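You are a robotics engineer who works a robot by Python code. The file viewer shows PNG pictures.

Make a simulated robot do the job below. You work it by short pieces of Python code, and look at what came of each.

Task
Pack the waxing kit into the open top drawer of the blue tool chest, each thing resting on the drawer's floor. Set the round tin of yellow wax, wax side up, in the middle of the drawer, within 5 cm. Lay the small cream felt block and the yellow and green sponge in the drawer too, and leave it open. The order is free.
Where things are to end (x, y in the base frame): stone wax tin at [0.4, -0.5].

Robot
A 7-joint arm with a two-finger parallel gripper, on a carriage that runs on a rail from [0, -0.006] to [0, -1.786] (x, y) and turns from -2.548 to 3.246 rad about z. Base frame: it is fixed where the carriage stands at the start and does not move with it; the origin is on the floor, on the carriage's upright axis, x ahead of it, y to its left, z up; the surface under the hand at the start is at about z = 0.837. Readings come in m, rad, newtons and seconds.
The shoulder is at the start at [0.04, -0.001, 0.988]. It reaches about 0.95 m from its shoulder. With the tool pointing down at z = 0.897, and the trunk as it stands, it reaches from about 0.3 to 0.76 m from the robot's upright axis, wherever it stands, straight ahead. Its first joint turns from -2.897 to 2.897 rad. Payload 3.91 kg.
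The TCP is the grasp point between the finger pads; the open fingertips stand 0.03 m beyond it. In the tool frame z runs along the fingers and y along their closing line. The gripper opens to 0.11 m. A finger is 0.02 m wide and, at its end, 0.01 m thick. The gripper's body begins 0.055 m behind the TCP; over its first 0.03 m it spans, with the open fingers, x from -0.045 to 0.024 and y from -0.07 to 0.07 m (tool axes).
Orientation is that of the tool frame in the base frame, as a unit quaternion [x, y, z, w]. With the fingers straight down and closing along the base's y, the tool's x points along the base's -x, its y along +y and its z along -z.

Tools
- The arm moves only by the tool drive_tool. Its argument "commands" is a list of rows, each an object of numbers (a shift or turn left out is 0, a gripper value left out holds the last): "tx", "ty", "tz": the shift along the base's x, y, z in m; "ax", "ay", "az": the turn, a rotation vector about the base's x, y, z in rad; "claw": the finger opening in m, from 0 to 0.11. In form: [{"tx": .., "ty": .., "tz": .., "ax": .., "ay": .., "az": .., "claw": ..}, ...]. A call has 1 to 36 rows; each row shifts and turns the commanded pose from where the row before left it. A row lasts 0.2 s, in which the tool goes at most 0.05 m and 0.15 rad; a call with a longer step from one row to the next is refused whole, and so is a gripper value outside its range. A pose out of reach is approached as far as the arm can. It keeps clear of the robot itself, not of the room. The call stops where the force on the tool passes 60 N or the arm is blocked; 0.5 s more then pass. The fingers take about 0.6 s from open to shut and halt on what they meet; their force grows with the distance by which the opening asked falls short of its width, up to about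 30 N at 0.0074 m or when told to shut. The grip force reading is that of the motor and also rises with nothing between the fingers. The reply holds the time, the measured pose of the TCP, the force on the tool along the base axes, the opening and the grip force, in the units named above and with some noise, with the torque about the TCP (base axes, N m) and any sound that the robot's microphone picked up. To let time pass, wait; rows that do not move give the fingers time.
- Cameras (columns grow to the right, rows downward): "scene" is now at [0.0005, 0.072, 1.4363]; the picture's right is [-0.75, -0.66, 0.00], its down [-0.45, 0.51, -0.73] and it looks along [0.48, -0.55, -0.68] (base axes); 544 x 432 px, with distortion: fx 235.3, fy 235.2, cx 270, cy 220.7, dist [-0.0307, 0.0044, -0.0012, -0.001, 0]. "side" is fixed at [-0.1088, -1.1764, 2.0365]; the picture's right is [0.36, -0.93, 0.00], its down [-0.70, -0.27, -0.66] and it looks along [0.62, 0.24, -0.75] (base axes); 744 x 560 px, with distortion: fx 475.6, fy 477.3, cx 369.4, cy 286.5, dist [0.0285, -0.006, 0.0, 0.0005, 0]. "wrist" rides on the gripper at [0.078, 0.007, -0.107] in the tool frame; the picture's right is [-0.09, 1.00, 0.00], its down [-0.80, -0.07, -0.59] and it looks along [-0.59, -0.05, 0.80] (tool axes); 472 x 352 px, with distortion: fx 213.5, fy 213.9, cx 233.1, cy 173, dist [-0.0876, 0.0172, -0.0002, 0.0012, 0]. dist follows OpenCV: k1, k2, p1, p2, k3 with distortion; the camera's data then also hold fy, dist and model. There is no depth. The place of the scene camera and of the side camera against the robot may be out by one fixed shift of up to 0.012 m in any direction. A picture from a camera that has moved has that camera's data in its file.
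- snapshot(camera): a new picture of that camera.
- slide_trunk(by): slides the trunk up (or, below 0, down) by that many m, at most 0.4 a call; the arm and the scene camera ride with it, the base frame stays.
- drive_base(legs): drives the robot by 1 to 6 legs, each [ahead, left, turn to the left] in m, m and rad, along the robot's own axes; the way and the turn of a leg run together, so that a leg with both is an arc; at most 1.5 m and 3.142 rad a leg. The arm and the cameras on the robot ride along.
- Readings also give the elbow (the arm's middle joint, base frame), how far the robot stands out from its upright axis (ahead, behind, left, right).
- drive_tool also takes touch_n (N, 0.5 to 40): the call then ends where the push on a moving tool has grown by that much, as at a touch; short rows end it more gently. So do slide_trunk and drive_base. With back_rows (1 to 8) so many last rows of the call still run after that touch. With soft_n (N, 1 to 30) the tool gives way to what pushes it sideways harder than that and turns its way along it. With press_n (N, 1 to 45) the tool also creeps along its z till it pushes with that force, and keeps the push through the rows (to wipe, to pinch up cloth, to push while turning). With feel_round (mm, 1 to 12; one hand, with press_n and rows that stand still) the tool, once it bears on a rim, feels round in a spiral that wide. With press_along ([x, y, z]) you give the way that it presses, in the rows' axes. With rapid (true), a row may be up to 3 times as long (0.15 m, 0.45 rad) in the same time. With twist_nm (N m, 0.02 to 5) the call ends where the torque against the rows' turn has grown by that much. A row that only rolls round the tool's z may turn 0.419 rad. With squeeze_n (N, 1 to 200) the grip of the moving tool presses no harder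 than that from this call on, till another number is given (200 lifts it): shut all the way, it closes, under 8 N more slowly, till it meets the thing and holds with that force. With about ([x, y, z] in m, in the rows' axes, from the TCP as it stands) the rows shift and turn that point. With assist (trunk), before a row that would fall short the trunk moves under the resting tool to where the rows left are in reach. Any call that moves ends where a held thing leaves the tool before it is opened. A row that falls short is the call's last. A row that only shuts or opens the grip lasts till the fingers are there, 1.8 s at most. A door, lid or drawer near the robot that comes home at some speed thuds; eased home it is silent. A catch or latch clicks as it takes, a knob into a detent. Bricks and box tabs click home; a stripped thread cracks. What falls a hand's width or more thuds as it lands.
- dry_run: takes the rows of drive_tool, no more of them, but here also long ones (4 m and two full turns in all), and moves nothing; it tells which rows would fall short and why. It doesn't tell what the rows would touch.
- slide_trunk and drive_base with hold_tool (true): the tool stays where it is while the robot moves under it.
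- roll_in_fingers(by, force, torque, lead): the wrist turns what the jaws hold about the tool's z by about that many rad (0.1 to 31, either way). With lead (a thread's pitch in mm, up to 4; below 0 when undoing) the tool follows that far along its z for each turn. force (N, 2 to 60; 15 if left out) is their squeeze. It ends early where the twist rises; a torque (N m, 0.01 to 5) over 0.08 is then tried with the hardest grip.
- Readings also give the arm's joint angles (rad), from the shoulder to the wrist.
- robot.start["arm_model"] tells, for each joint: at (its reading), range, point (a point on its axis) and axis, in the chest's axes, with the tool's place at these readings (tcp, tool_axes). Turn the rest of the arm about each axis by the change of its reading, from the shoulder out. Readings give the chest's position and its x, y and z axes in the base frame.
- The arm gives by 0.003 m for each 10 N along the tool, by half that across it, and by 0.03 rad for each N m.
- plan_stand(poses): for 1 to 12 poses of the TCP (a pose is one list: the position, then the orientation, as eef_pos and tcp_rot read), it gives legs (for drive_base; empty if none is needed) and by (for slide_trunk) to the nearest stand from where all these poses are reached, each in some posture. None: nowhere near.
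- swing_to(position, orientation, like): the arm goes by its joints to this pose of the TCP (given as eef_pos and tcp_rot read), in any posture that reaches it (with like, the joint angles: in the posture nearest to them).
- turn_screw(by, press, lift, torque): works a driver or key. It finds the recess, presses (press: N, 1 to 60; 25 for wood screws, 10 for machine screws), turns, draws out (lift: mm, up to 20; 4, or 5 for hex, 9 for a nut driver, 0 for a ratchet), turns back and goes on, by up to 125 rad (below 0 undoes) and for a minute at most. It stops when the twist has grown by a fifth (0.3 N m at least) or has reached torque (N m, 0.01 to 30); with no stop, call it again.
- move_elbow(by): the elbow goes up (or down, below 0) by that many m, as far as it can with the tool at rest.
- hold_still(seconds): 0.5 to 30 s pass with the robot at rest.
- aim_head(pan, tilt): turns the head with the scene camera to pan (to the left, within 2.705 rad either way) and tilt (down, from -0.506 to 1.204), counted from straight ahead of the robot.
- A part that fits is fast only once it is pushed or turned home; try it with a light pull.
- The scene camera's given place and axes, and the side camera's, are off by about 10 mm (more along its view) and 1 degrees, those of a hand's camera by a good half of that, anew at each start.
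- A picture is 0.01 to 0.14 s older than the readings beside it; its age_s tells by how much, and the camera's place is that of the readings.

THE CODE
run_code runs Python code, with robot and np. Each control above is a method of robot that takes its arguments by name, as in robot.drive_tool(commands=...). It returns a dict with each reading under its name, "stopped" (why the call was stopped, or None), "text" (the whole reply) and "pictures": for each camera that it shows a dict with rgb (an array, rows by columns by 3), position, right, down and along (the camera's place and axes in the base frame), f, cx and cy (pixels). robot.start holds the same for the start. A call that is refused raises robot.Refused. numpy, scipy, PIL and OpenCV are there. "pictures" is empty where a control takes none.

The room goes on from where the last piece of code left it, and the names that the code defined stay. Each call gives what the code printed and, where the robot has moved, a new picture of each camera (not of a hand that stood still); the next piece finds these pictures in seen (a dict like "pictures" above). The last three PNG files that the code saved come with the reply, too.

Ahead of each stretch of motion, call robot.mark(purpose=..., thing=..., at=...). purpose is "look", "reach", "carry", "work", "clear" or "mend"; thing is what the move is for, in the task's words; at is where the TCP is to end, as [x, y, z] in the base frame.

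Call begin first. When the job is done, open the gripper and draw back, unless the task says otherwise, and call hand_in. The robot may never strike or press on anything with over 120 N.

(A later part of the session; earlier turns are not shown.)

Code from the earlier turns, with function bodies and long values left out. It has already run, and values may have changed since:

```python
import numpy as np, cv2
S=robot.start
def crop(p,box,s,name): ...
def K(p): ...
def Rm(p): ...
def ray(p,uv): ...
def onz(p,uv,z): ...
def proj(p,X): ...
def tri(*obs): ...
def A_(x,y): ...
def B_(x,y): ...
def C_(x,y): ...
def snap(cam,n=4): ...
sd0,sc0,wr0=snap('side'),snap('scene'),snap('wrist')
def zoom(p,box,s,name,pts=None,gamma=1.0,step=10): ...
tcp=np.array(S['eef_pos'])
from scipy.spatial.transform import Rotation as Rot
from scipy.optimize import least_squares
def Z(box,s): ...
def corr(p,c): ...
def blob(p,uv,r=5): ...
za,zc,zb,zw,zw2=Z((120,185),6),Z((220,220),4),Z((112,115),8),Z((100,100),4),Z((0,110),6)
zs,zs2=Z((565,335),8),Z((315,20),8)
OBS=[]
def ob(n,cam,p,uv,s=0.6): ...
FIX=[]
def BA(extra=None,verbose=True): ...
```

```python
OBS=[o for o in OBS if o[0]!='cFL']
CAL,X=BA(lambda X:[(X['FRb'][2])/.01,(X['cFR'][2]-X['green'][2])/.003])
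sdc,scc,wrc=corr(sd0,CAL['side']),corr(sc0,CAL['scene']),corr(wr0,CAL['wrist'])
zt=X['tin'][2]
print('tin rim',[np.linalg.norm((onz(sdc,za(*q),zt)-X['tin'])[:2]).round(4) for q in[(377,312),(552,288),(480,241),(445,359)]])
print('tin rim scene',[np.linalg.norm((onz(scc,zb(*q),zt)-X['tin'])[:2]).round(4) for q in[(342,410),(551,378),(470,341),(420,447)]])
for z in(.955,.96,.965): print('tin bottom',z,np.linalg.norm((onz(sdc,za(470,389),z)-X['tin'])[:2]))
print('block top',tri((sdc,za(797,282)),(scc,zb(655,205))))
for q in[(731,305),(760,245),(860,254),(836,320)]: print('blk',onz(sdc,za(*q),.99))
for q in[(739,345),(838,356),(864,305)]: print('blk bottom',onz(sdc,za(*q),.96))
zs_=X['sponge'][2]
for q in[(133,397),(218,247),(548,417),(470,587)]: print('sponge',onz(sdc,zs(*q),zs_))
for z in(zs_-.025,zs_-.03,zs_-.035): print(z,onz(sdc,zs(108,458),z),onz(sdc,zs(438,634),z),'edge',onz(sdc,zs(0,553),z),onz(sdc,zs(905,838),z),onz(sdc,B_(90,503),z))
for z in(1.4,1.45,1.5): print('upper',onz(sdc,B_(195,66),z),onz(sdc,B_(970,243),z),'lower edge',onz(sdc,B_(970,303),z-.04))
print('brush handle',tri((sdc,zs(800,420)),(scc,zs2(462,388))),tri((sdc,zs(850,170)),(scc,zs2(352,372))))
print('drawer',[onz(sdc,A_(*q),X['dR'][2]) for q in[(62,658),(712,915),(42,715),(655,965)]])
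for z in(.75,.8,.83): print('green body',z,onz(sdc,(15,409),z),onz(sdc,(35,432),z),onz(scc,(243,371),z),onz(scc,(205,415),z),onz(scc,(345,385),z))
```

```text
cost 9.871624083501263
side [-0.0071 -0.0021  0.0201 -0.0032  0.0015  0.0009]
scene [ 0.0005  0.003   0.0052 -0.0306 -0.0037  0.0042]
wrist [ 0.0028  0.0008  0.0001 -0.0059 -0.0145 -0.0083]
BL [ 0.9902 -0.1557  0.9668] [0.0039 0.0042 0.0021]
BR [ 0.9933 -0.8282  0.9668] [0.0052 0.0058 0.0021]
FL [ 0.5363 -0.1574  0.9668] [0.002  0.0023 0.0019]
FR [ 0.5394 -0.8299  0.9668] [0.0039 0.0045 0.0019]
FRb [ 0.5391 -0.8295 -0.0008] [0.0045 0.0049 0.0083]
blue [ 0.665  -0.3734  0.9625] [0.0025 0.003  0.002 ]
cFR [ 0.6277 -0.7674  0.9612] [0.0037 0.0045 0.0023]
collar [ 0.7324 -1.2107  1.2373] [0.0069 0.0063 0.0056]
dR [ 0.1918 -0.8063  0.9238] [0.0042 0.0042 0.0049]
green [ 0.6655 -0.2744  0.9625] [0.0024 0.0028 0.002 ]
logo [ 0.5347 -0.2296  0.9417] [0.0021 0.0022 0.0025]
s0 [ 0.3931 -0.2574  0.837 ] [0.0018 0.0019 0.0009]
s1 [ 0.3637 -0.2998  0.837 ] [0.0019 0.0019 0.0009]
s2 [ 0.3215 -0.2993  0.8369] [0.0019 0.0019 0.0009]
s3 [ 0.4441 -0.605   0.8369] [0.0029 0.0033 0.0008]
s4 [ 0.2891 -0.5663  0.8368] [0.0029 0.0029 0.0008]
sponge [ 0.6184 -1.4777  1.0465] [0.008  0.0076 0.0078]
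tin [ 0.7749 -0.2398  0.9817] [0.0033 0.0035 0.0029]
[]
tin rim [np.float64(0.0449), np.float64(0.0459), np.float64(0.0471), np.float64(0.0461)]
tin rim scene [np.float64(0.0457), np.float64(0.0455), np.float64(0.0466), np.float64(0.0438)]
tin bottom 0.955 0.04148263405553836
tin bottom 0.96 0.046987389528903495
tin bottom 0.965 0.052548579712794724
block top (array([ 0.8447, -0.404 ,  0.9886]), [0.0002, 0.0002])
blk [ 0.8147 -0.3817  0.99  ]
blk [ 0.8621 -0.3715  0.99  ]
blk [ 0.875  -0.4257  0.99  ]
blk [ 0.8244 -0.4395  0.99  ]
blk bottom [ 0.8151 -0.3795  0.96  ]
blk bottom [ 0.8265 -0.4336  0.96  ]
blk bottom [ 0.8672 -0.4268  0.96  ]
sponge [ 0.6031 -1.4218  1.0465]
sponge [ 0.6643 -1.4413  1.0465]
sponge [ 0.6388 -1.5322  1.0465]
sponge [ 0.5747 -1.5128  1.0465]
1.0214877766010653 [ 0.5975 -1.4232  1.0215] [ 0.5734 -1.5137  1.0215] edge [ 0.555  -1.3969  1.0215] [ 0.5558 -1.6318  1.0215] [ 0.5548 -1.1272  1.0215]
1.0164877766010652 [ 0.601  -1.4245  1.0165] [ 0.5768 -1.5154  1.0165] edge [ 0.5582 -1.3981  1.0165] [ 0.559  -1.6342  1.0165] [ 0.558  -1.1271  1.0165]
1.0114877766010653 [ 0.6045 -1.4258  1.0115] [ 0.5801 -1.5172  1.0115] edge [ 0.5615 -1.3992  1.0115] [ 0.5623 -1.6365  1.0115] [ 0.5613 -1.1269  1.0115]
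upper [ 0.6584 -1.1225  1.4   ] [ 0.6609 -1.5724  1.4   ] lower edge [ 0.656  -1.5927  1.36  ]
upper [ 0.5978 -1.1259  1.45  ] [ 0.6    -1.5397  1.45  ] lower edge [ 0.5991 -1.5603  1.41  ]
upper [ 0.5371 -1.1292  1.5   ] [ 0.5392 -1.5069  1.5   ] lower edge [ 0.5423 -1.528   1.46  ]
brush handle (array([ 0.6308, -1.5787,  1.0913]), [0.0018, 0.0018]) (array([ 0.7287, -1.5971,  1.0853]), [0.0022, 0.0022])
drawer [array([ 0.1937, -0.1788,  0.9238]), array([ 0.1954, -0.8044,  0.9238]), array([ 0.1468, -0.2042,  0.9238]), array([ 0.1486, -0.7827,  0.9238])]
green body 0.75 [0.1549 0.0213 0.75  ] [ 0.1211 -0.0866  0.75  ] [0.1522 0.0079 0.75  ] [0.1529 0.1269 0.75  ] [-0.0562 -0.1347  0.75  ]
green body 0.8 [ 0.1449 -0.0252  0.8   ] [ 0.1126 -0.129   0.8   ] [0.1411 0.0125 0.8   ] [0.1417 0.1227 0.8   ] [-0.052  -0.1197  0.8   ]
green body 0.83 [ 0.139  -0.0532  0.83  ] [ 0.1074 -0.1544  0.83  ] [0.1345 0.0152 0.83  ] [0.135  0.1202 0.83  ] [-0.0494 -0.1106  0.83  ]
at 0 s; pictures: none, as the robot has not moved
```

```python
from scipy.spatial.transform import Slerp
R0=Rot.from_matrix(np.diag([-1.,1,-1]))
def ori(az,tilt): return Rot.from_euler('z',az,degrees=True)*Rot.from_euler('y',-tilt,degrees=True)*R0
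ST=dict(S)
def pose(): return np.array(ST['eef_pos']),Rot.from_quat(ST['tcp_rot'])
def show(r):
    global ST
    ST=r
    print({k:r.get(k) for k in['stopped','clock','eef_pos','tcp_rot','ft_force','wrist_torque','width','finger_force','joint angles','elbow','robot x, y, heading','trunk travel left (down, up)']})
    known=set(S.keys()); print([l for l in r['text'].split('\n') if l.split(':')[0] not in known])
    return r
def path(wps,R1=None,claw=None,v=.045,blend=.05,rspan=(0,1),cspan=(0,1),start=None,vend=0.006,acc=.014):
    p0,Ra=start or pose(); pts=[p0]+[np.array(w,float) for w in wps]; D=[pts[0]]
    for i in range(1,len(pts)-1):
        a,b,c=pts[i-1:i+2]; la,lc=np.linalg.norm(b-a),np.linalg.norm(c-b)
        s=b+(a-b)*min(blend/la,.5); e=b+(c-b)*min(blend/lc,.5)
        D+=[(1-t)**2*s+2*t*(1-t)*b+t*t*e for t in np.linspace(0,1,20)]
    D=np.array(D+[pts[-1]]); L=np.r_[0,np.cumsum(np.linalg.norm(np.diff(D,axis=0),axis=1))]
    rv=((R1*Ra.inv()).as_rotvec() if R1 is not None else np.zeros(3))
    ang=np.linalg.norm(rv)
    if ang>1e-3: v=min(v,.14*L[-1]*(rspan[1]-rspan[0])/ang)
    for n in range(1,80):
        i=np.arange(n); st=np.minimum(np.minimum(acc*(i+1),vend+acc*.8*(n-1-i)),v)
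        if st.sum()>=L[-1]: break
    s=np.r_[0,np.cumsum(st)]/st.sum()
    Q=np.array([np.interp(s*L[-1],L,D[:,k]) for k in range(3)]).T
    fr=np.clip((s-rspan[0])/(rspan[1]-rspan[0]),0,1); fc=np.clip((s-cspan[0])/(cspan[1]-cspan[0]),0,1)
    rows=[]
    for k in range(n):
        d=Q[k+1]-Q[k]; a=rv*(fr[k+1]-fr[k])
        r=dict(zip(['tx','ty','tz','ax','ay','az'],map(float,np.r_[d,a])))
        if claw is not None and fc[k+1]>0: r['claw']=float(claw)
        rows.append(r)
    return rows
Rt=ori(-18,25); zt_=Rt.apply([0,0,1])
Gt=np.array([.775,-.240,.973])-.023*zt_
pre=Gt-.07*zt_
rows=path([pre-.05*zt_,pre],Rt,rspan=(0,.9),blend=.08)
print(Gt,pre,len(rows))
print(robot.dry_run(commands=rows+path([Gt],start=(pre,Rt)))['text'])
def ony(p,uv,y):
    o,d=ray(p,uv); return o+d*(y-o[1])/d[1]
for uv in[(0,238),(4,244),(16,247),(20,237)]: print(ony(sdc,uv,-.255)-tcp)
```

```text
[ 0.7658 -0.237   0.9938] [ 0.7376 -0.2279  1.0573] 12
every row is in reach
[-0.1023 -0.0099  0.1488]
[-0.1034 -0.0099  0.134 ]
[-0.0892 -0.0099  0.1133]
[-0.0714 -0.0099  0.125 ]
at 0 s; pictures: scene, wrist, side
```

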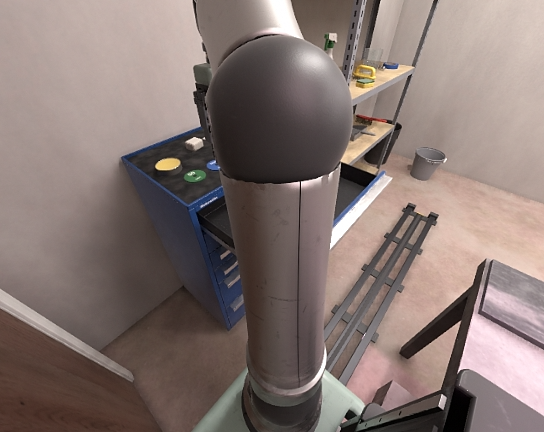

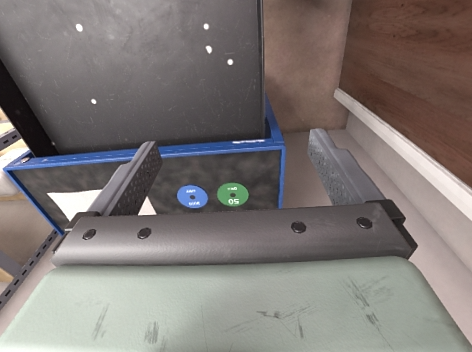

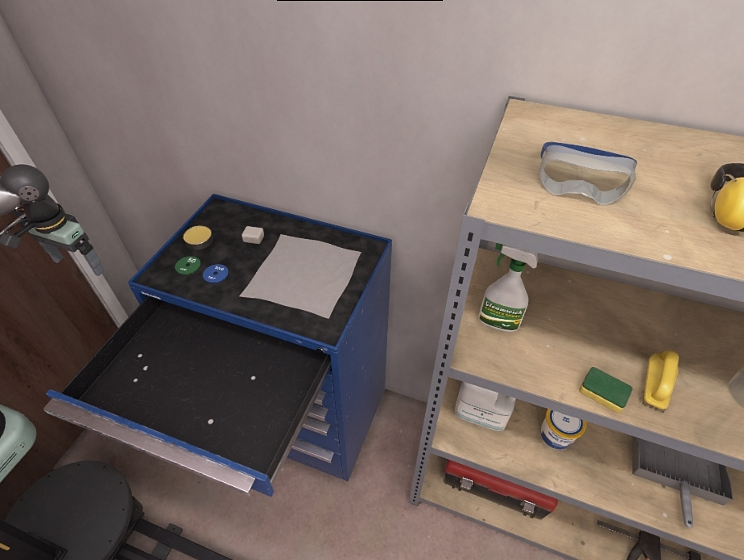

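```python
robot.mark(purpose='reach',thing='round tin of yellow wax',at=Gt.tolist())
r=show(robot.drive_tool(commands=rows))
sd1,sc1,wr1=snap('side'),snap('scene'),snap('wrist')
p1,R1_=pose()
def tipsof(p,R,w=.11): return [p+R.apply([dx,dy,.03]) for dx in(-.01,.01) for dy in(-w/2,-w/2-.01,w/2,w/2+.01)]
circ=[X['tin']+.046*np.array([np.cos(a),np.sin(a),0]) for a in np.linspace(0,2*np.pi,24,endpoint=False)]
pts=circ+tipsof(p1,R1_)+[X[n] for n in['green','blue','BL','tin']]
zoom(wr1,(0,0,472,260),3,'a.png',proj(corr(wr1,CAL['wrist']),pts),.8,20)
zoom(sd1,(120,150,300,300),6,'b.png',proj(corr(sd1,CAL['side']),pts),.7)
```

```text
{'stopped': None, 'clock': 2.9, 'eef_pos': [0.7365, -0.23, 1.0555], 'tcp_rot': [0.153, 0.964, -0.034, 0.214], 'ft_force': [0.5, -0.1, 0.0], 'wrist_torque': [0.03, 0.02, -0.03], 'width': 0.1098, 'finger_force': 0.0, 'joint angles': [0.351, 0.749, 0.072, 0.925, -0.061, 1.033, 0.026], 'elbow': [0.3132, -0.1, 1.2394], 'robot x, y, heading': [-0.0011, 0.0005, -0.0], 'trunk travel left (down, up)': [-0.433, 0.157]}
["joints allow a turn about the tool's z of: [3.316, -3.316]"]
at 3 s; pictures: scene, wrist, side, a.png, b.png
```

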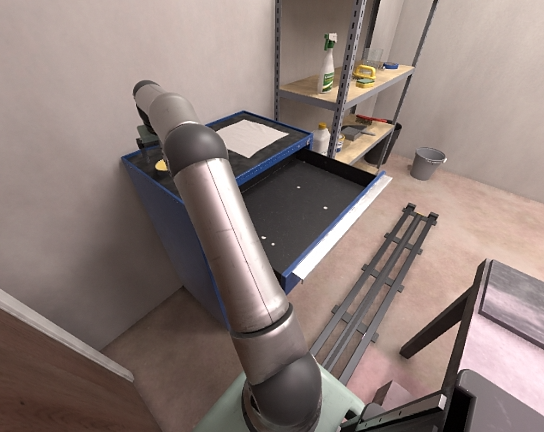

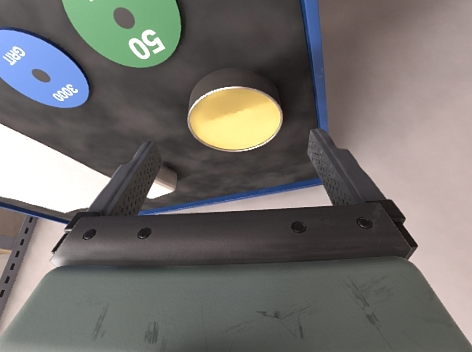

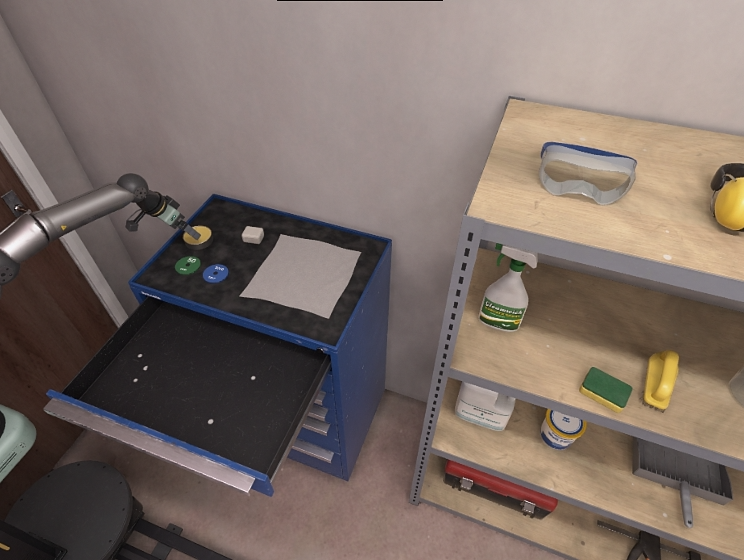

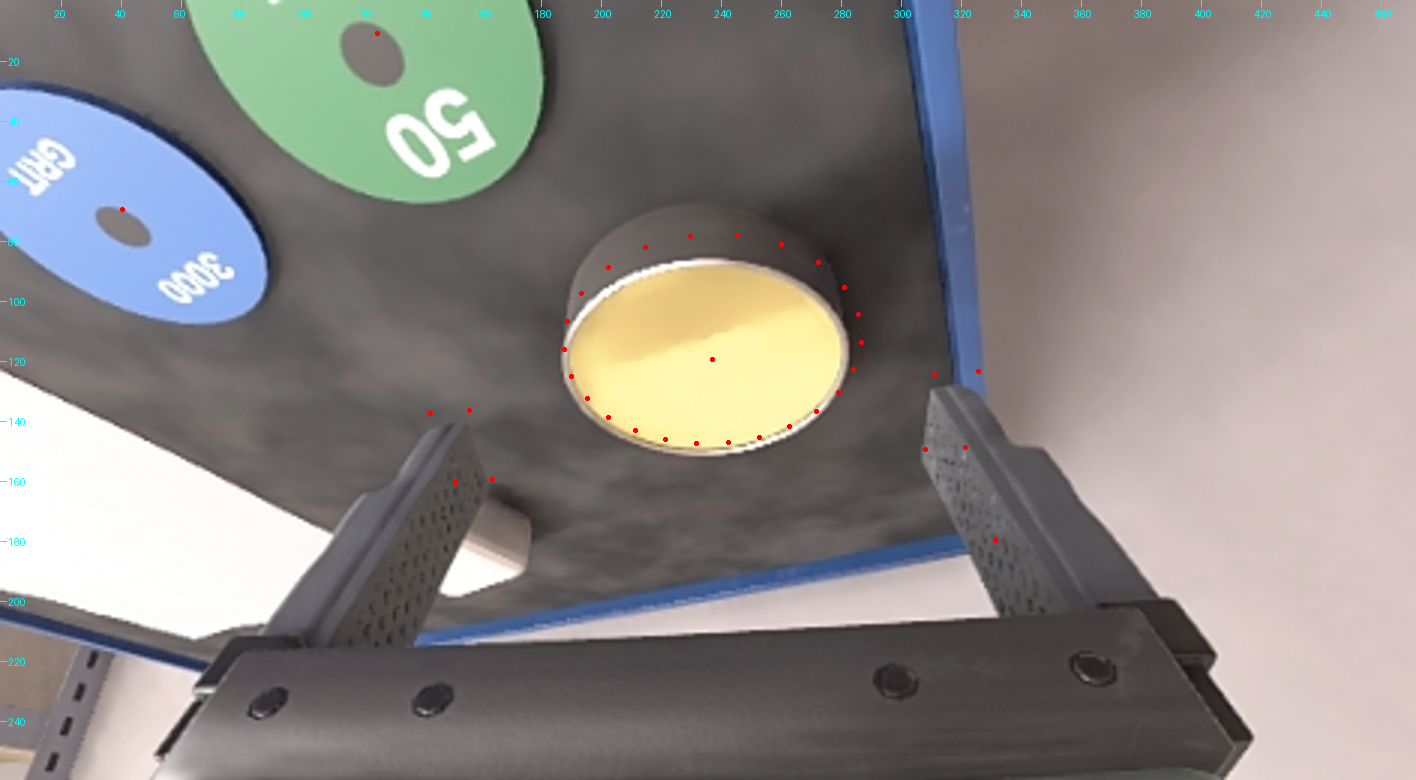

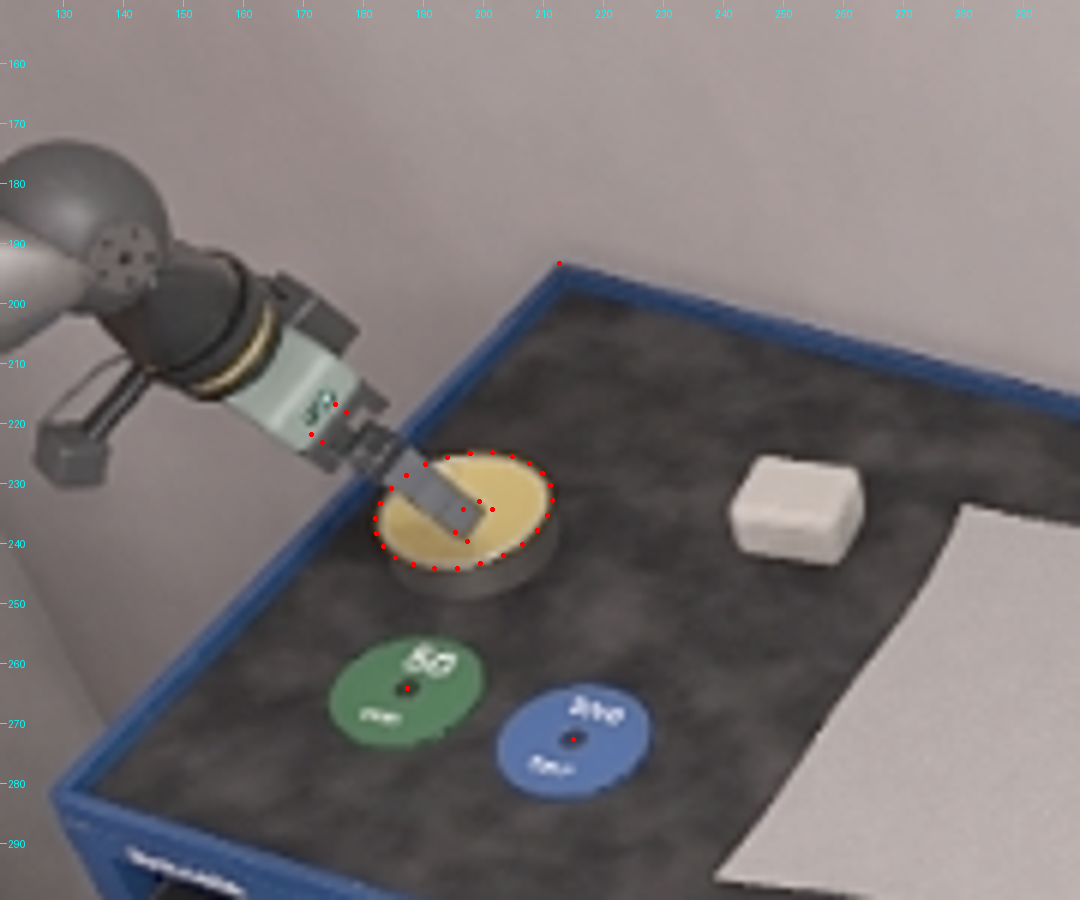

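```python
for i in range(3):
    q=robot.snapshot(camera='wrist'); print({k:v for k,v in q.items() if k in('eef_pos','tcp_rot','clock')},q['pictures']['wrist']['position'])
print(R1_.inv().apply(wr1['position']-p1), R1_.inv().apply(wr1['along']))
Ra=Rot.from_quat(S['tcp_rot']); print(Ra.inv().apply(wr0['position']-tcp),Ra.inv().apply(wr0['along']))
print(proj(wr1,tipsof(p1,R1_)).round(1).tolist()); print(proj(wr0,tipsof(tcp,Ra)).round(1).tolist()); print(proj(wrc,tipsof(tcp,Ra)).round(1).tolist())
z1=Z((0,0),3)
ob('green','wrist',wr1,z1(372,55),1); ob('blue','wrist',wr1,z1(123,226),1)
for i,uv in [(0,(264,237.5)),(1,(264,238)),(2,(273,244)),(3,(299,187)),(4,(325,207.5))][1:]:
    print(i,proj(scc,X[f's{i}']),blob(sc1,uv,3)); ob(f's{i}','scene',sc1,blob(sc1,uv,3),.4)
zz=Z((120,150),6)
FIX.append((p1+R1_.apply([0,-.064,.029]),'side',sd1,np.array(zz(477,527)),.8))
EX=lambda X:[(X['FRb'][2])/.01,(X['cFR'][2]-X['green'][2])/.003]
CAL,X=BA(EX)
w=corr(wr1,CAL['wrist'])
rim=[z1(*q) for q in[(561,360),(850,354),(706,258),(705,457),(600,292),(810,286),(600,426),(808,425)]]
def fitc(Q):
    A=np.c_[2*Q[:,:2],np.ones(len(Q))]; s=np.linalg.lstsq(A,(Q[:,:2]**2).sum(1),rcond=None)[0]; return s[:2],np.sqrt(s[2]+s[0]**2+s[1]**2)
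for z in(.976,.98,.984): print(z,fitc(np.array([onz(w,u,z) for u in rim])),onz(corr(sd0,CAL['side']),za(464,300),z))
for z in(.955,.958,.961): print(onz(w,z1(705,203),z))
```

```text
{} [ 0.631  -0.1885  1.1201]
{} [ 0.631  -0.1885  1.1201]
{} [ 0.631  -0.1885  1.1201]
[ 0.0752  0.0068 -0.1064] [-0.5913 -0.0542  0.8047]
[ 0.0778  0.0069 -0.1056] [-0.5907 -0.0505  0.8053]
[[163.7, 162.2], [151.4, 163.1], [308.0, 151.4], [321.3, 150.5], [156.1, 139.1], [143.0, 140.3], [311.2, 126.5], [325.5, 125.6]]
[[163.3, 165.8], [151.1, 166.8], [306.9, 155.2], [320.1, 154.3], [155.8, 143.1], [142.7, 144.3], [310.1, 130.8], [324.3, 129.8]]
[[163.2, 162.9], [151.0, 163.8], [306.8, 153.3], [320.2, 152.5], [155.6, 140.2], [142.7, 141.3], [310.0, 128.7], [324.4, 127.8]]
1 [[263.2551 237.3972]] (np.float64(263.22831991009554), np.float64(237.2180183554973))
2 [[272.6939 243.9591]] (np.float64(272.60874866636186), np.float64(243.61454046639233))
3 [[298.5639 186.4529]] (np.float64(298.0806293018682), np.float64(186.82645034414946))
4 [[325.3342 207.3072]] (np.float64(324.93328757721343), np.float64(207.4086479066575))
cost 12.709314897397109
side [-0.0073  0.001   0.0123 -0.0013  0.0047  0.0031]
scene [-0.0012  0.0048  0.0011 -0.027   0.0002  0.0078]
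wrist [ 0.0033  0.0001 -0.0014 -0.0104 -0.0194 -0.0058]
BL [ 0.9935 -0.1586  0.9685] [0.0031 0.0025 0.0018]
BR [ 0.9942 -0.8339  0.9684] [0.004  0.0035 0.0018]
FL [ 0.5371 -0.1588  0.9684] [0.0019 0.0016 0.0015]
FR [ 0.5378 -0.8341  0.9684] [0.0027 0.0031 0.0015]
FRb [ 0.5379 -0.834   0.0011] [0.0034 0.0035 0.0082]
blue [ 0.6659 -0.3765  0.9645] [0.0014 0.0018 0.0015]
cFR [ 0.6266 -0.7716  0.9631] [0.0027 0.003  0.002 ]
collar [ 0.7269 -1.2164  1.2428] [0.0055 0.0042 0.0048]
dR [ 0.1888 -0.8093  0.9255] [0.0031 0.0036 0.0034]
green [ 0.6665 -0.2771  0.9645] [0.0014 0.0012 0.0015]
logo [ 0.5356 -0.2312  0.9425] [0.002  0.0016 0.0022]
s0 [ 0.3939 -0.2586  0.837 ] [0.0017 0.0016 0.0009]
s1 [ 0.3642 -0.301   0.8371] [0.0017 0.0016 0.0008]
s2 [ 0.3219 -0.3003  0.837 ] [0.0018 0.0017 0.0008]
s3 [ 0.4437 -0.6077  0.8371] [0.0021 0.0024 0.0008]
s4 [ 0.2882 -0.5681  0.8366] [0.0022 0.0025 0.0008]
sponge [ 0.6117 -1.4829  1.0525] [0.0061 0.0053 0.0064]
tin [ 0.7766 -0.2425  0.9835] [0.0029 0.0024 0.0026]
[]
0.976 (array([ 0.7872, -0.2476]), np.float64(0.04860274862368391)) [ 0.7824 -0.2363  0.976 ]
0.98 (array([ 0.7829, -0.2459]), np.float64(0.04726150279877083)) [ 0.7791 -0.2398  0.98  ]
0.984 (array([ 0.7786, -0.2441]), np.float64(0.04592025697384878)) [ 0.7757 -0.2433  0.984 ]
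[ 0.7402 -0.2273  0.955 ]
[ 0.7382 -0.2266  0.958 ]
[ 0.7362 -0.2258  0.961 ]
at 3 s; pictures: none, as the robot has not moved
```

```python
def campose(w):
    R=pose()[1]; return np.array(w['position'])-R.apply([.078,.007,-.1065]),R
print(campose(wr1)[0])
Gt=np.array([.778,-.244,.975])-.023*zt_
robot.mark(purpose='reach',thing='round tin of yellow wax',at=Gt.tolist())
rows=path([Gt],v=.022,start=campose(wr1),vend=.004,acc=.01)
r=show(robot.drive_tool(commands=rows))
wr2=snap('wrist'); sd2=snap('side'); print(Gt,campose(wr2)[0])
zoom(wr2,(60,20,420,260),3,'a.png',None,.8,20)
zoom(sd2,(140,180,280,290),7,'b.png',None,.7)
```

```text
[ 0.7389 -0.231   1.0566]
{'stopped': None, 'clock': 4.3, 'eef_pos': [0.7698, -0.2387, 0.9975], 'tcp_rot': [0.153, 0.965, -0.033, 0.213], 'ft_force': [-0.3, 0.0, 0.8], 'wrist_torque': [-0.02, -0.01, 0.0], 'width': 0.1098, 'finger_force': 0.0, 'joint angles': [0.342, 0.888, 0.066, 0.833, -0.063, 0.988, 0.026], 'elbow': [0.3411, -0.1048, 1.1969], 'robot x, y, heading': [-0.0011, 0.0005, -0.0], 'trunk travel left (down, up)': [-0.433, 0.157]}
["joints allow a turn about the tool's z of: [3.316, -3.316]"]
[ 0.7688 -0.241   0.9958] [ 0.7686 -0.239   0.9972]
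at 4 s; pictures: scene, wrist, side, a.png, b.png
```

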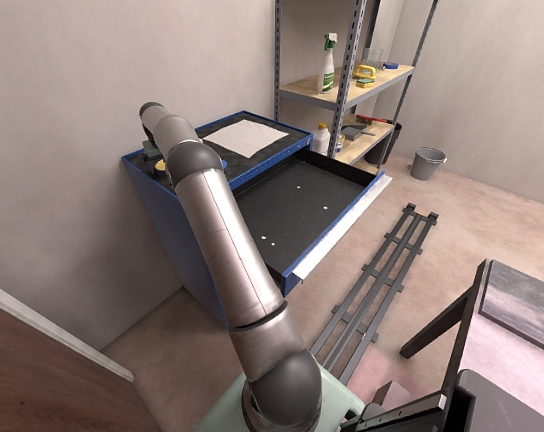

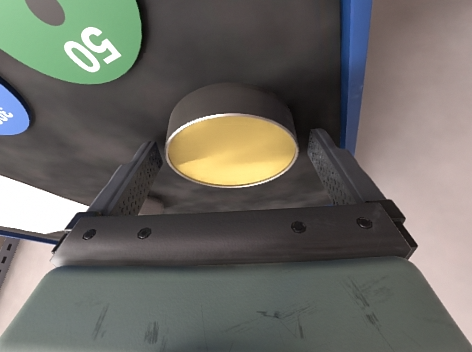

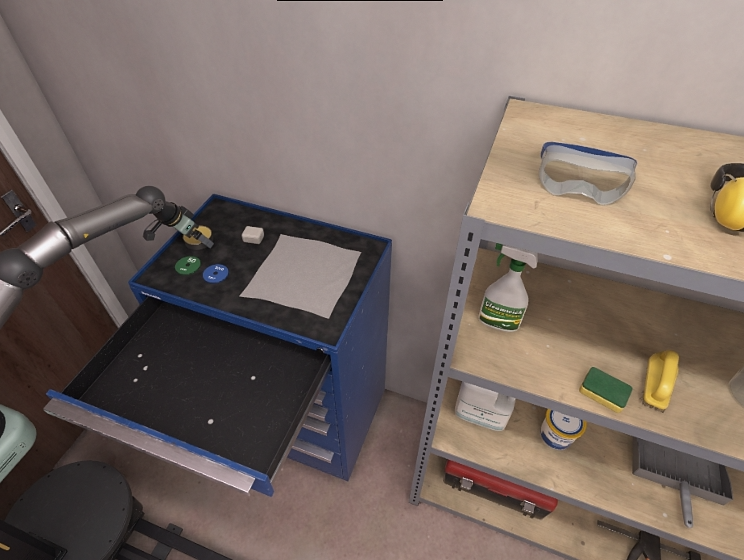

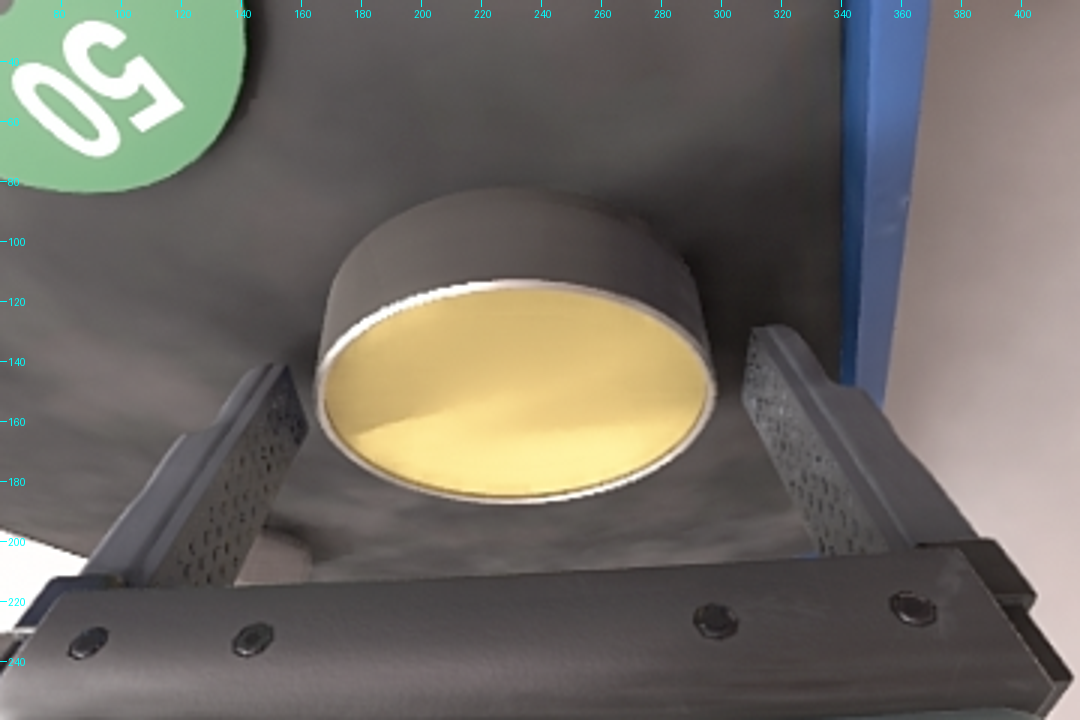

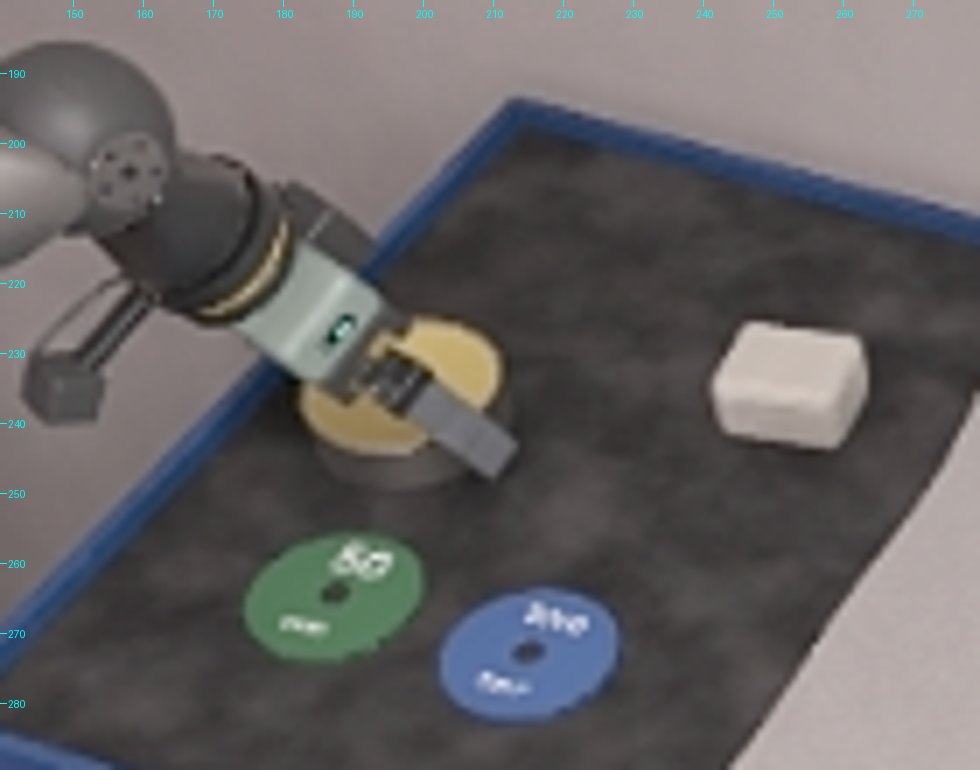

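```python
z2=Z((60,20),3); w2=corr(wr2,CAL['wrist'])
rim2=[z2(*q) for q in[(314,392),(717,385),(515,279),(515,505),(380,309),(650,308),(380,473),(650,470)]]
for z in(.972,.976,.98,.984): print(z,fitc(np.array([onz(w2,u,z) for u in rim2])),fitc(np.array([onz(w,u,z) for u in rim])))
print(tri((w,z1(705,203)),(w2,z2(512,187))),tri((w,z1(372,55)),(w2,(48.5,8))))
p2,R2_=pose(); print(p2+R2_.apply([0,0,.03]))
print(proj(w2,tipsof(p2,R2_)).round(1).tolist(),z2(288,364),z2(308,425),z2(752,328),z2(743,398))
```

```text
0.972 (array([ 0.7953, -0.2504]), np.float64(0.052457560809525364)) (array([ 0.7915, -0.2493]), np.float64(0.04994399444860131))
0.976 (array([ 0.7893, -0.2479]), np.float64(0.05012241900186559)) (array([ 0.7872, -0.2476]), np.float64(0.04860274862368391))
0.98 (array([ 0.7833, -0.2453]), np.float64(0.0477872771942062)) (array([ 0.7829, -0.2459]), np.float64(0.04726150279877083))
0.984 (array([ 0.7773, -0.2428]), np.float64(0.045452135386547333)) (array([ 0.7786, -0.2441]), np.float64(0.04592025697384878))
(array([ 0.7503, -0.2311,  0.9398]), [0.0002, 0.0002]) (array([ 0.6672, -0.2798,  0.9593]), [0.0008, 0.0008])
[ 0.7818 -0.2426  0.9703]
[[166.2, 163.1], [154.3, 164.0], [307.3, 153.3], [320.5, 152.4], [158.8, 140.9], [146.2, 142.0], [310.3, 129.1], [324.5, 128.2]] (155.5, 140.83333333333331) (162.16666666666669, 161.16666666666666) (310.16666666666663, 128.83333333333331) (307.16666666666663, 152.16666666666666)
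at 4 s; pictures: none, as the robot has not moved
```

```python
r=show(robot.drive_tool(commands=[{'tx':-.0003,'ty':-.002,'tz':-.002,'claw':0.0},{'claw':0.0}],squeeze_n=22))
```

```text
{'stopped': None, 'clock': 5.2, 'eef_pos': [0.7686, -0.2409, 0.9943], 'tcp_rot': [0.153, 0.965, -0.033, 0.213], 'ft_force': [-0.3, -0.2, 0.4], 'wrist_torque': [0.04, 0.06, -0.01], 'width': 0.0885, 'finger_force': 20.8, 'joint angles': [0.346, 0.888, 0.066, 0.84, -0.063, 0.981, 0.023], 'elbow': [0.3408, -0.1079, 1.1955], 'robot x, y, heading': [-0.0011, 0.0005, -0.0], 'trunk travel left (down, up)': [-0.433, 0.157]}
["joints allow a turn about the tool's z of: [3.316, -3.316]"]
at 5 s; pictures: scene, wrist, side
```

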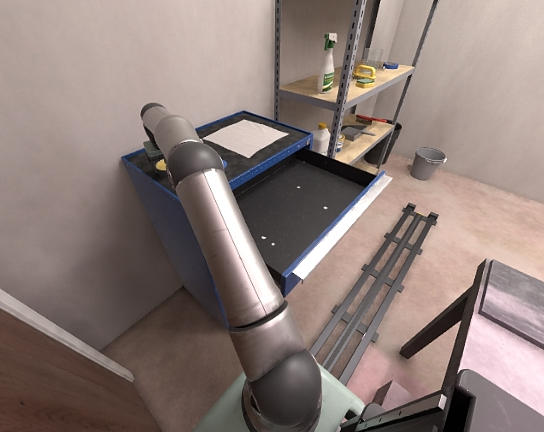

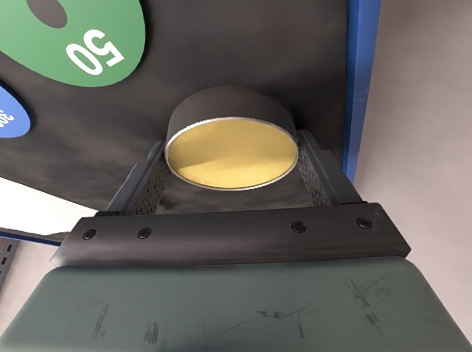

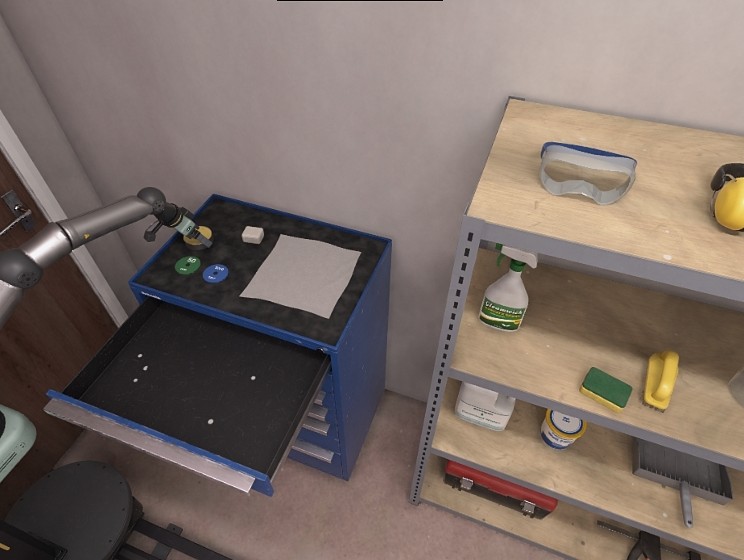

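```python
wrg=snap('wrist')
p,R=pose(); Rp=ori(-28,25)
over=np.array([.389,-.214,1.04])
rows=path([p+[-.012,.003,.055],over],Rp,rspan=(.2,1),blend=.045,v=.042,acc=.01)
print(len(rows),robot.dry_run(commands=rows+path([[.389,-.214,.865]],start=(over,Rp)))['text'])
def one(p0,Ra,p1,Rb): return dict(zip(['tx','ty','tz','ax','ay','az'],map(float,np.r_[np.array(p1)-p0,(Rb*Ra.inv()).as_rotvec()])))
for t in(30,35,40):
    Rb=ori(12,t); zb_=Rb.apply([0,0,1]); Gb=np.array([.847,-.408+.28,.977])-.02*zb_
    print(t,robot.dry_run(commands=rows+[one(over,Rp,Gb-.07*zb_,Rb),one(Gb-.07*zb_,Rb,Gb,Rb),one(Gb,Rb,Gb+[-.02,0,.05],Rb)])['text'])
```

```text
14 every row is in reach
30 every row is in reach
35 every row is in reach
40 every row is in reach
at 5 s; pictures: scene, wrist, side
```

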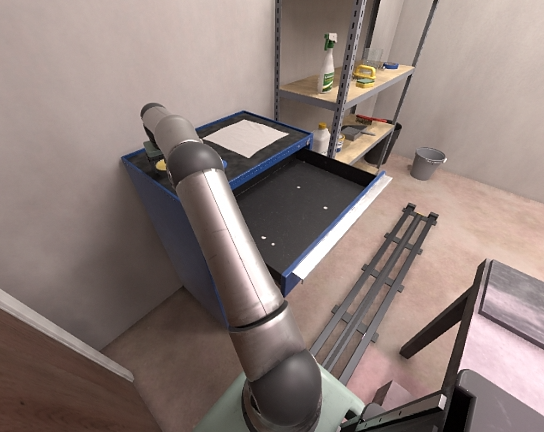

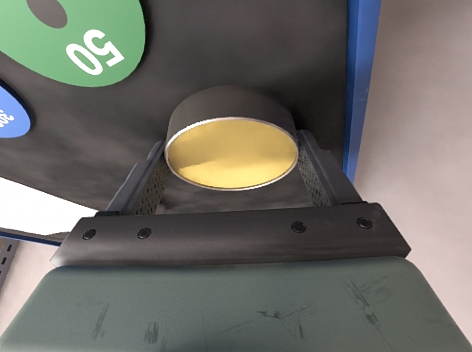

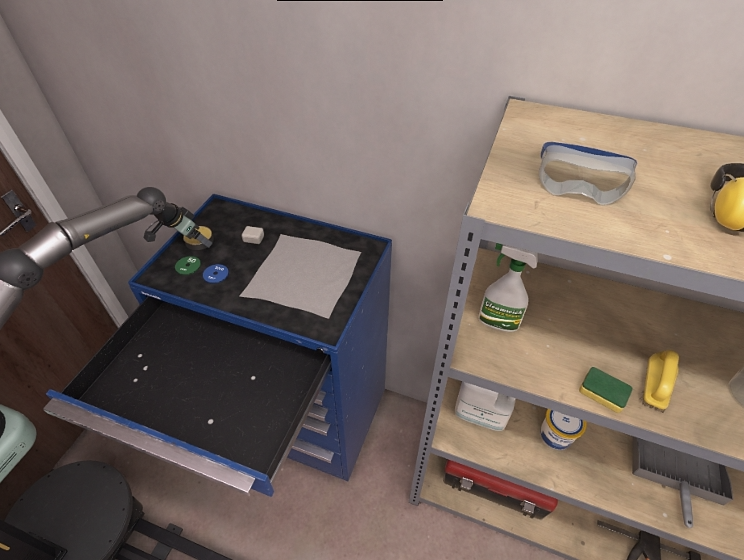

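```python
robot.mark(purpose='carry',thing='round tin of yellow wax',at=[.389,-.494,.871])
r=show(robot.drive_tool(commands=rows))
sd3=snap('side'); sc3=snap('scene')
zoom(sd3,(0,300,220,560),4,'a.png',None,.6,20)
zoom(sc3,(160,270,440,432),4,'b.png',None,.7,20)
```

```text
{'stopped': None, 'clock': 8.4, 'eef_pos': [0.3884, -0.2138, 1.0436], 'tcp_rot': [0.233, 0.948, -0.054, 0.208], 'ft_force': [0.9, -0.2, -0.1], 'wrist_torque': [-0.01, 0.0, 0.0], 'width': 0.0884, 'finger_force': 19.8, 'joint angles': [0.518, -0.129, -0.038, 2.206, 0.04, 0.63, -0.103], 'elbow': [0.0308, 0.0024, 1.3711], 'robot x, y, heading': [-0.0011, 0.0005, -0.0], 'trunk travel left (down, up)': [-0.433, 0.157]}
["joints allow a turn about the tool's z of: [3.316, -2.967]"]
at 8 s; pictures: scene, wrist, side, a.png, b.png
```

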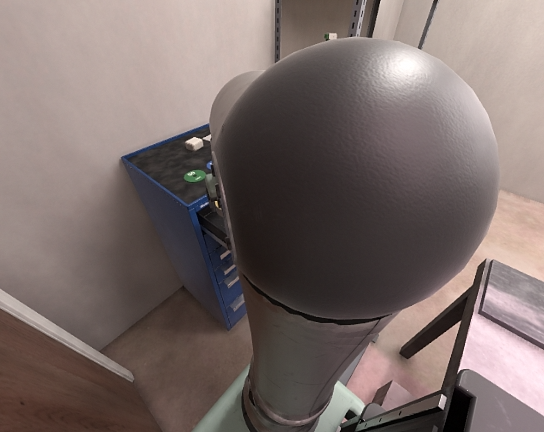

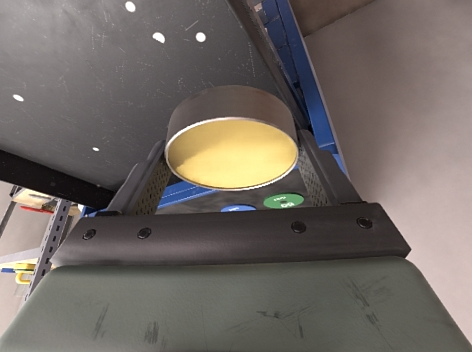

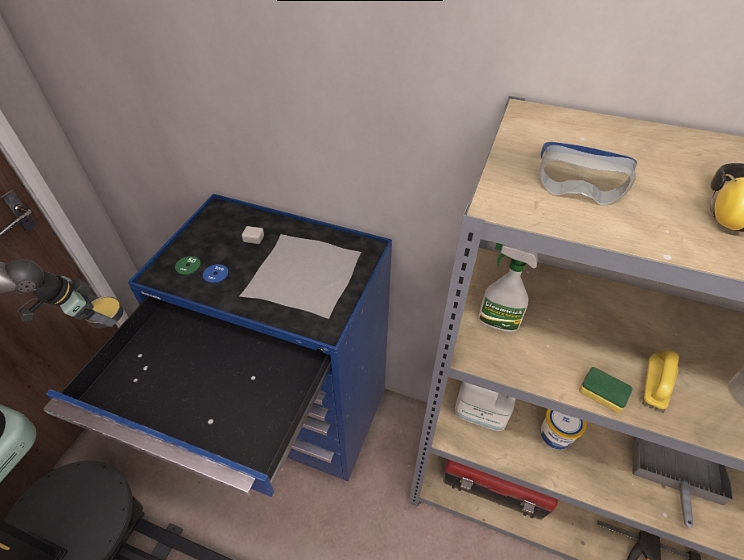

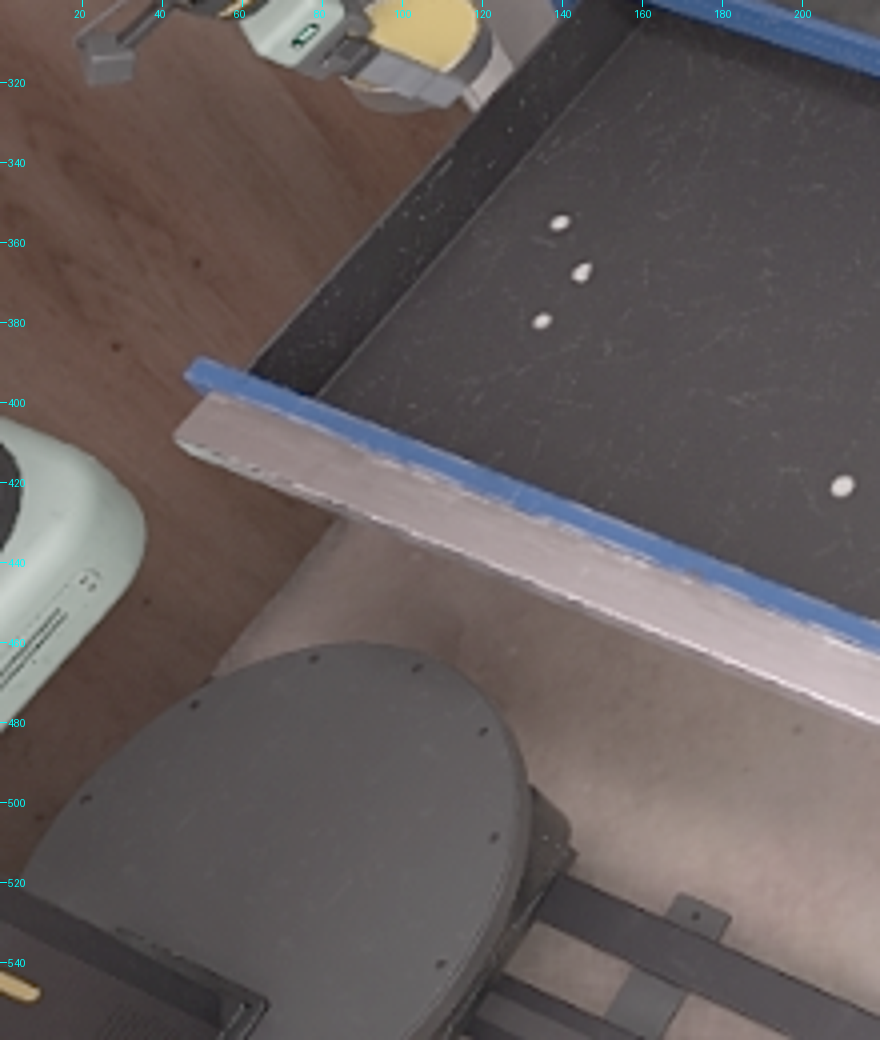

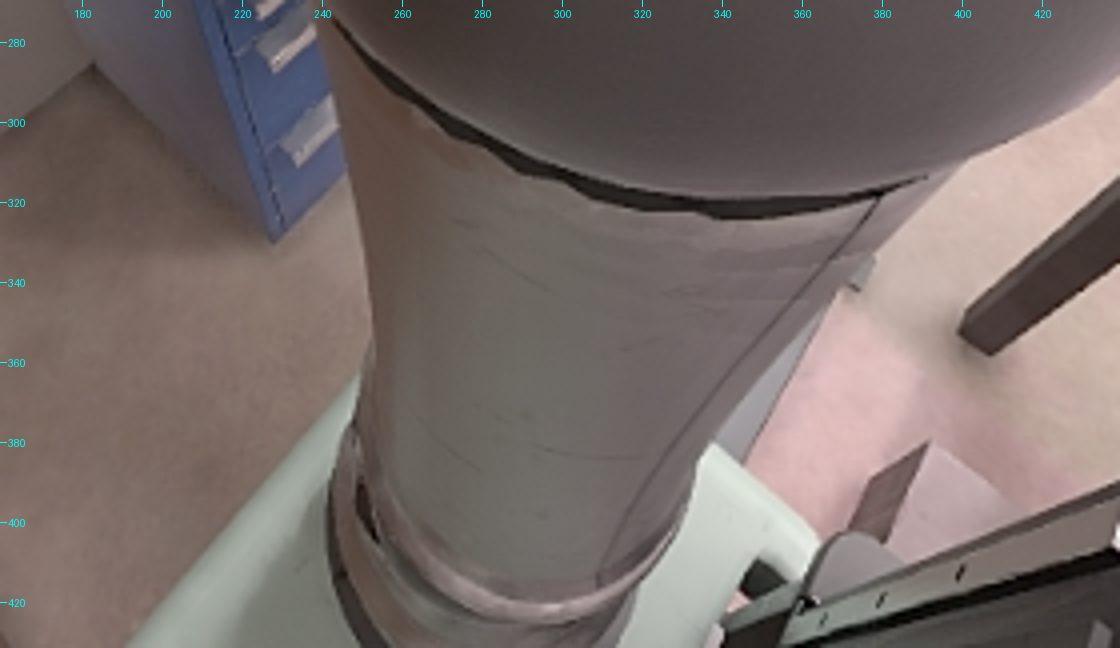

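```python
sdc,scc=corr(sd0,CAL['side']),corr(sc0,CAL['scene'])
print('table leg',onz(scc,(400,352),0),[onz(scc,(486,260),z) for z in(.8,.9,1.0)],[onz(scc,(460,372),z) for z in(.8,.9,1.0)])
for z in(.76,.79,.82): print(onz(sdc,(15,409),z),onz(sdc,(20,460),z),onz(scc,(220,397),z),onz(scc,(348,390),z))
print(ST['stands out'])
```

```text
table leg [-0.2779 -0.7     0.    ] [array([-0.242 , -0.7338,  0.8   ]), array([-0.2038, -0.6059,  0.9   ]), array([-0.1655, -0.478 ,  1.    ])] [array([-0.2483, -0.3156,  0.8   ]), array([-0.209 , -0.2538,  0.9   ]), array([-0.1698, -0.1921,  1.    ])]
[0.1536 0.0121 0.76  ] [ 0.046 -0.12   0.76 ] [0.1519 0.0834 0.76  ] [-0.067  -0.1251  0.76  ]
[ 0.1475 -0.0159  0.79  ] [ 0.0425 -0.1448  0.79  ] [0.1451 0.083  0.79  ] [-0.0641 -0.1162  0.79  ]
[ 0.1414 -0.0438  0.82  ] [ 0.0389 -0.1696  0.82  ] [0.1383 0.0827 0.82  ] [-0.0611 -0.1073  0.82  ]
[0.433, 0.209, 0.226, 1.994]
at 8 s; pictures: none, as the robot has not moved
```

```python
r=show(robot.drive_base(legs=[[0,-.28,0]]))
```

```text
{'stopped': 'stopped in leg 1: the held thing left the tool; the commanded pose is now the measured one', 'clock': 10.9, 'eef_pos': [0.3886, -0.3484, 1.0429], 'tcp_rot': [0.233, 0.948, -0.051, 0.21], 'ft_force': [-0.7, 0.3, 1.3], 'wrist_torque': [0.03, -0.02, 0.01], 'width': 0.0331, 'finger_force': 0.1, 'joint angles': [0.517, -0.129, -0.044, 2.206, 0.047, 0.634, -0.112], 'elbow': [0.0298, -0.133, 1.368], 'robot x, y, heading': [0.0025, -0.1366, 0.001], 'trunk travel left (down, up)': [-0.433, 0.157]}
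['heard: thud', 'stopped in leg 1: the held thing left the tool; the commanded pose is now the measured one']
at 11 s; pictures: scene, wrist, side
```

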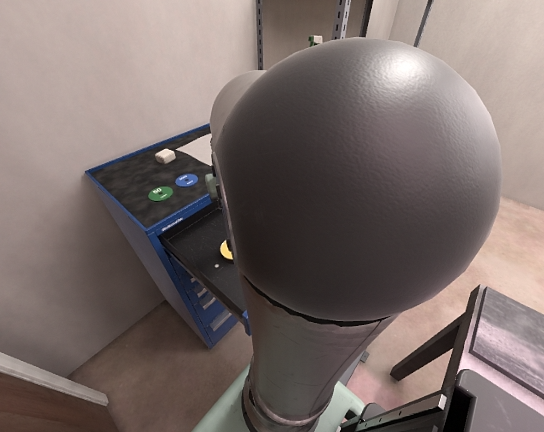

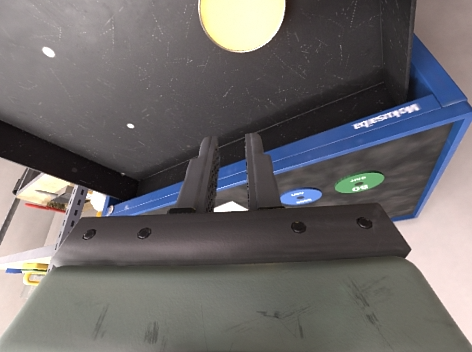

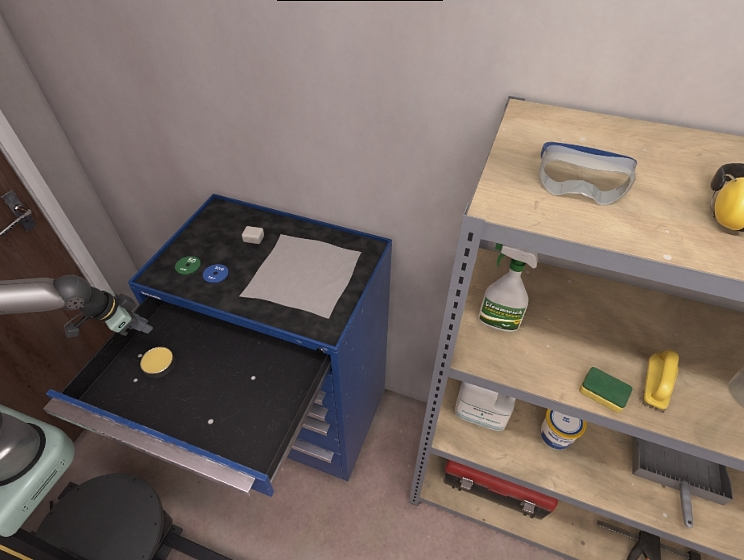

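```python
sd4,wr4,sc4=snap('side'),snap('wrist'),snap('scene')
zoom(sd4,(100,300,220,410),8,'a.png',None,.6)
zoom(wrg,(120,60,350,230),5,'b.png',None,.55)
zoom(sd3,(60,270,150,345),10,'c.png',None,.6)
def yellow(p,box):
    a=p['rgb'].astype(int); m=((a[...,0]-a[...,2]>45)&(a[...,0]>130)&(a[...,1]>110)).astype(np.uint8)
    mm=np.zeros_like(m); mm[box[1]:box[3],box[0]:box[2]]=m[box[1]:box[3],box[0]:box[2]]
    c=max(cv2.findContours(mm,cv2.RETR_EXTERNAL,cv2.CHAIN_APPROX_NONE)[0],key=cv2.contourArea)[:,0]
    return c[c[:,1]>0]
for z in(.855,.858,.861):
    print(z,fitc(np.array([onz(sdc,u,z) for u in yellow(sd4,(130,340,190,390))])),fitc(np.array([onz(corr(wr4,CAL['wrist']),u,z) for u in yellow(wr4,(180,0,300,70))])))
wg=corr(wrg,CAL['wrist'])
```

```text
0.855 (array([ 0.3907, -0.3263]), np.float64(0.04225090423335457)) (array([ 0.3896, -0.3331]), np.float64(0.0434591204443851))
0.858 (array([ 0.3895, -0.3285]), np.float64(0.042142722307447124)) (array([ 0.3885, -0.3325]), np.float64(0.04294328683562562))
0.861 (array([ 0.3882, -0.3306]), np.float64(0.04203454038153846)) (array([ 0.3873, -0.3319]), np.float64(0.042427453226868556))
at 12 s; pictures: a.png, b.png, c.png
```

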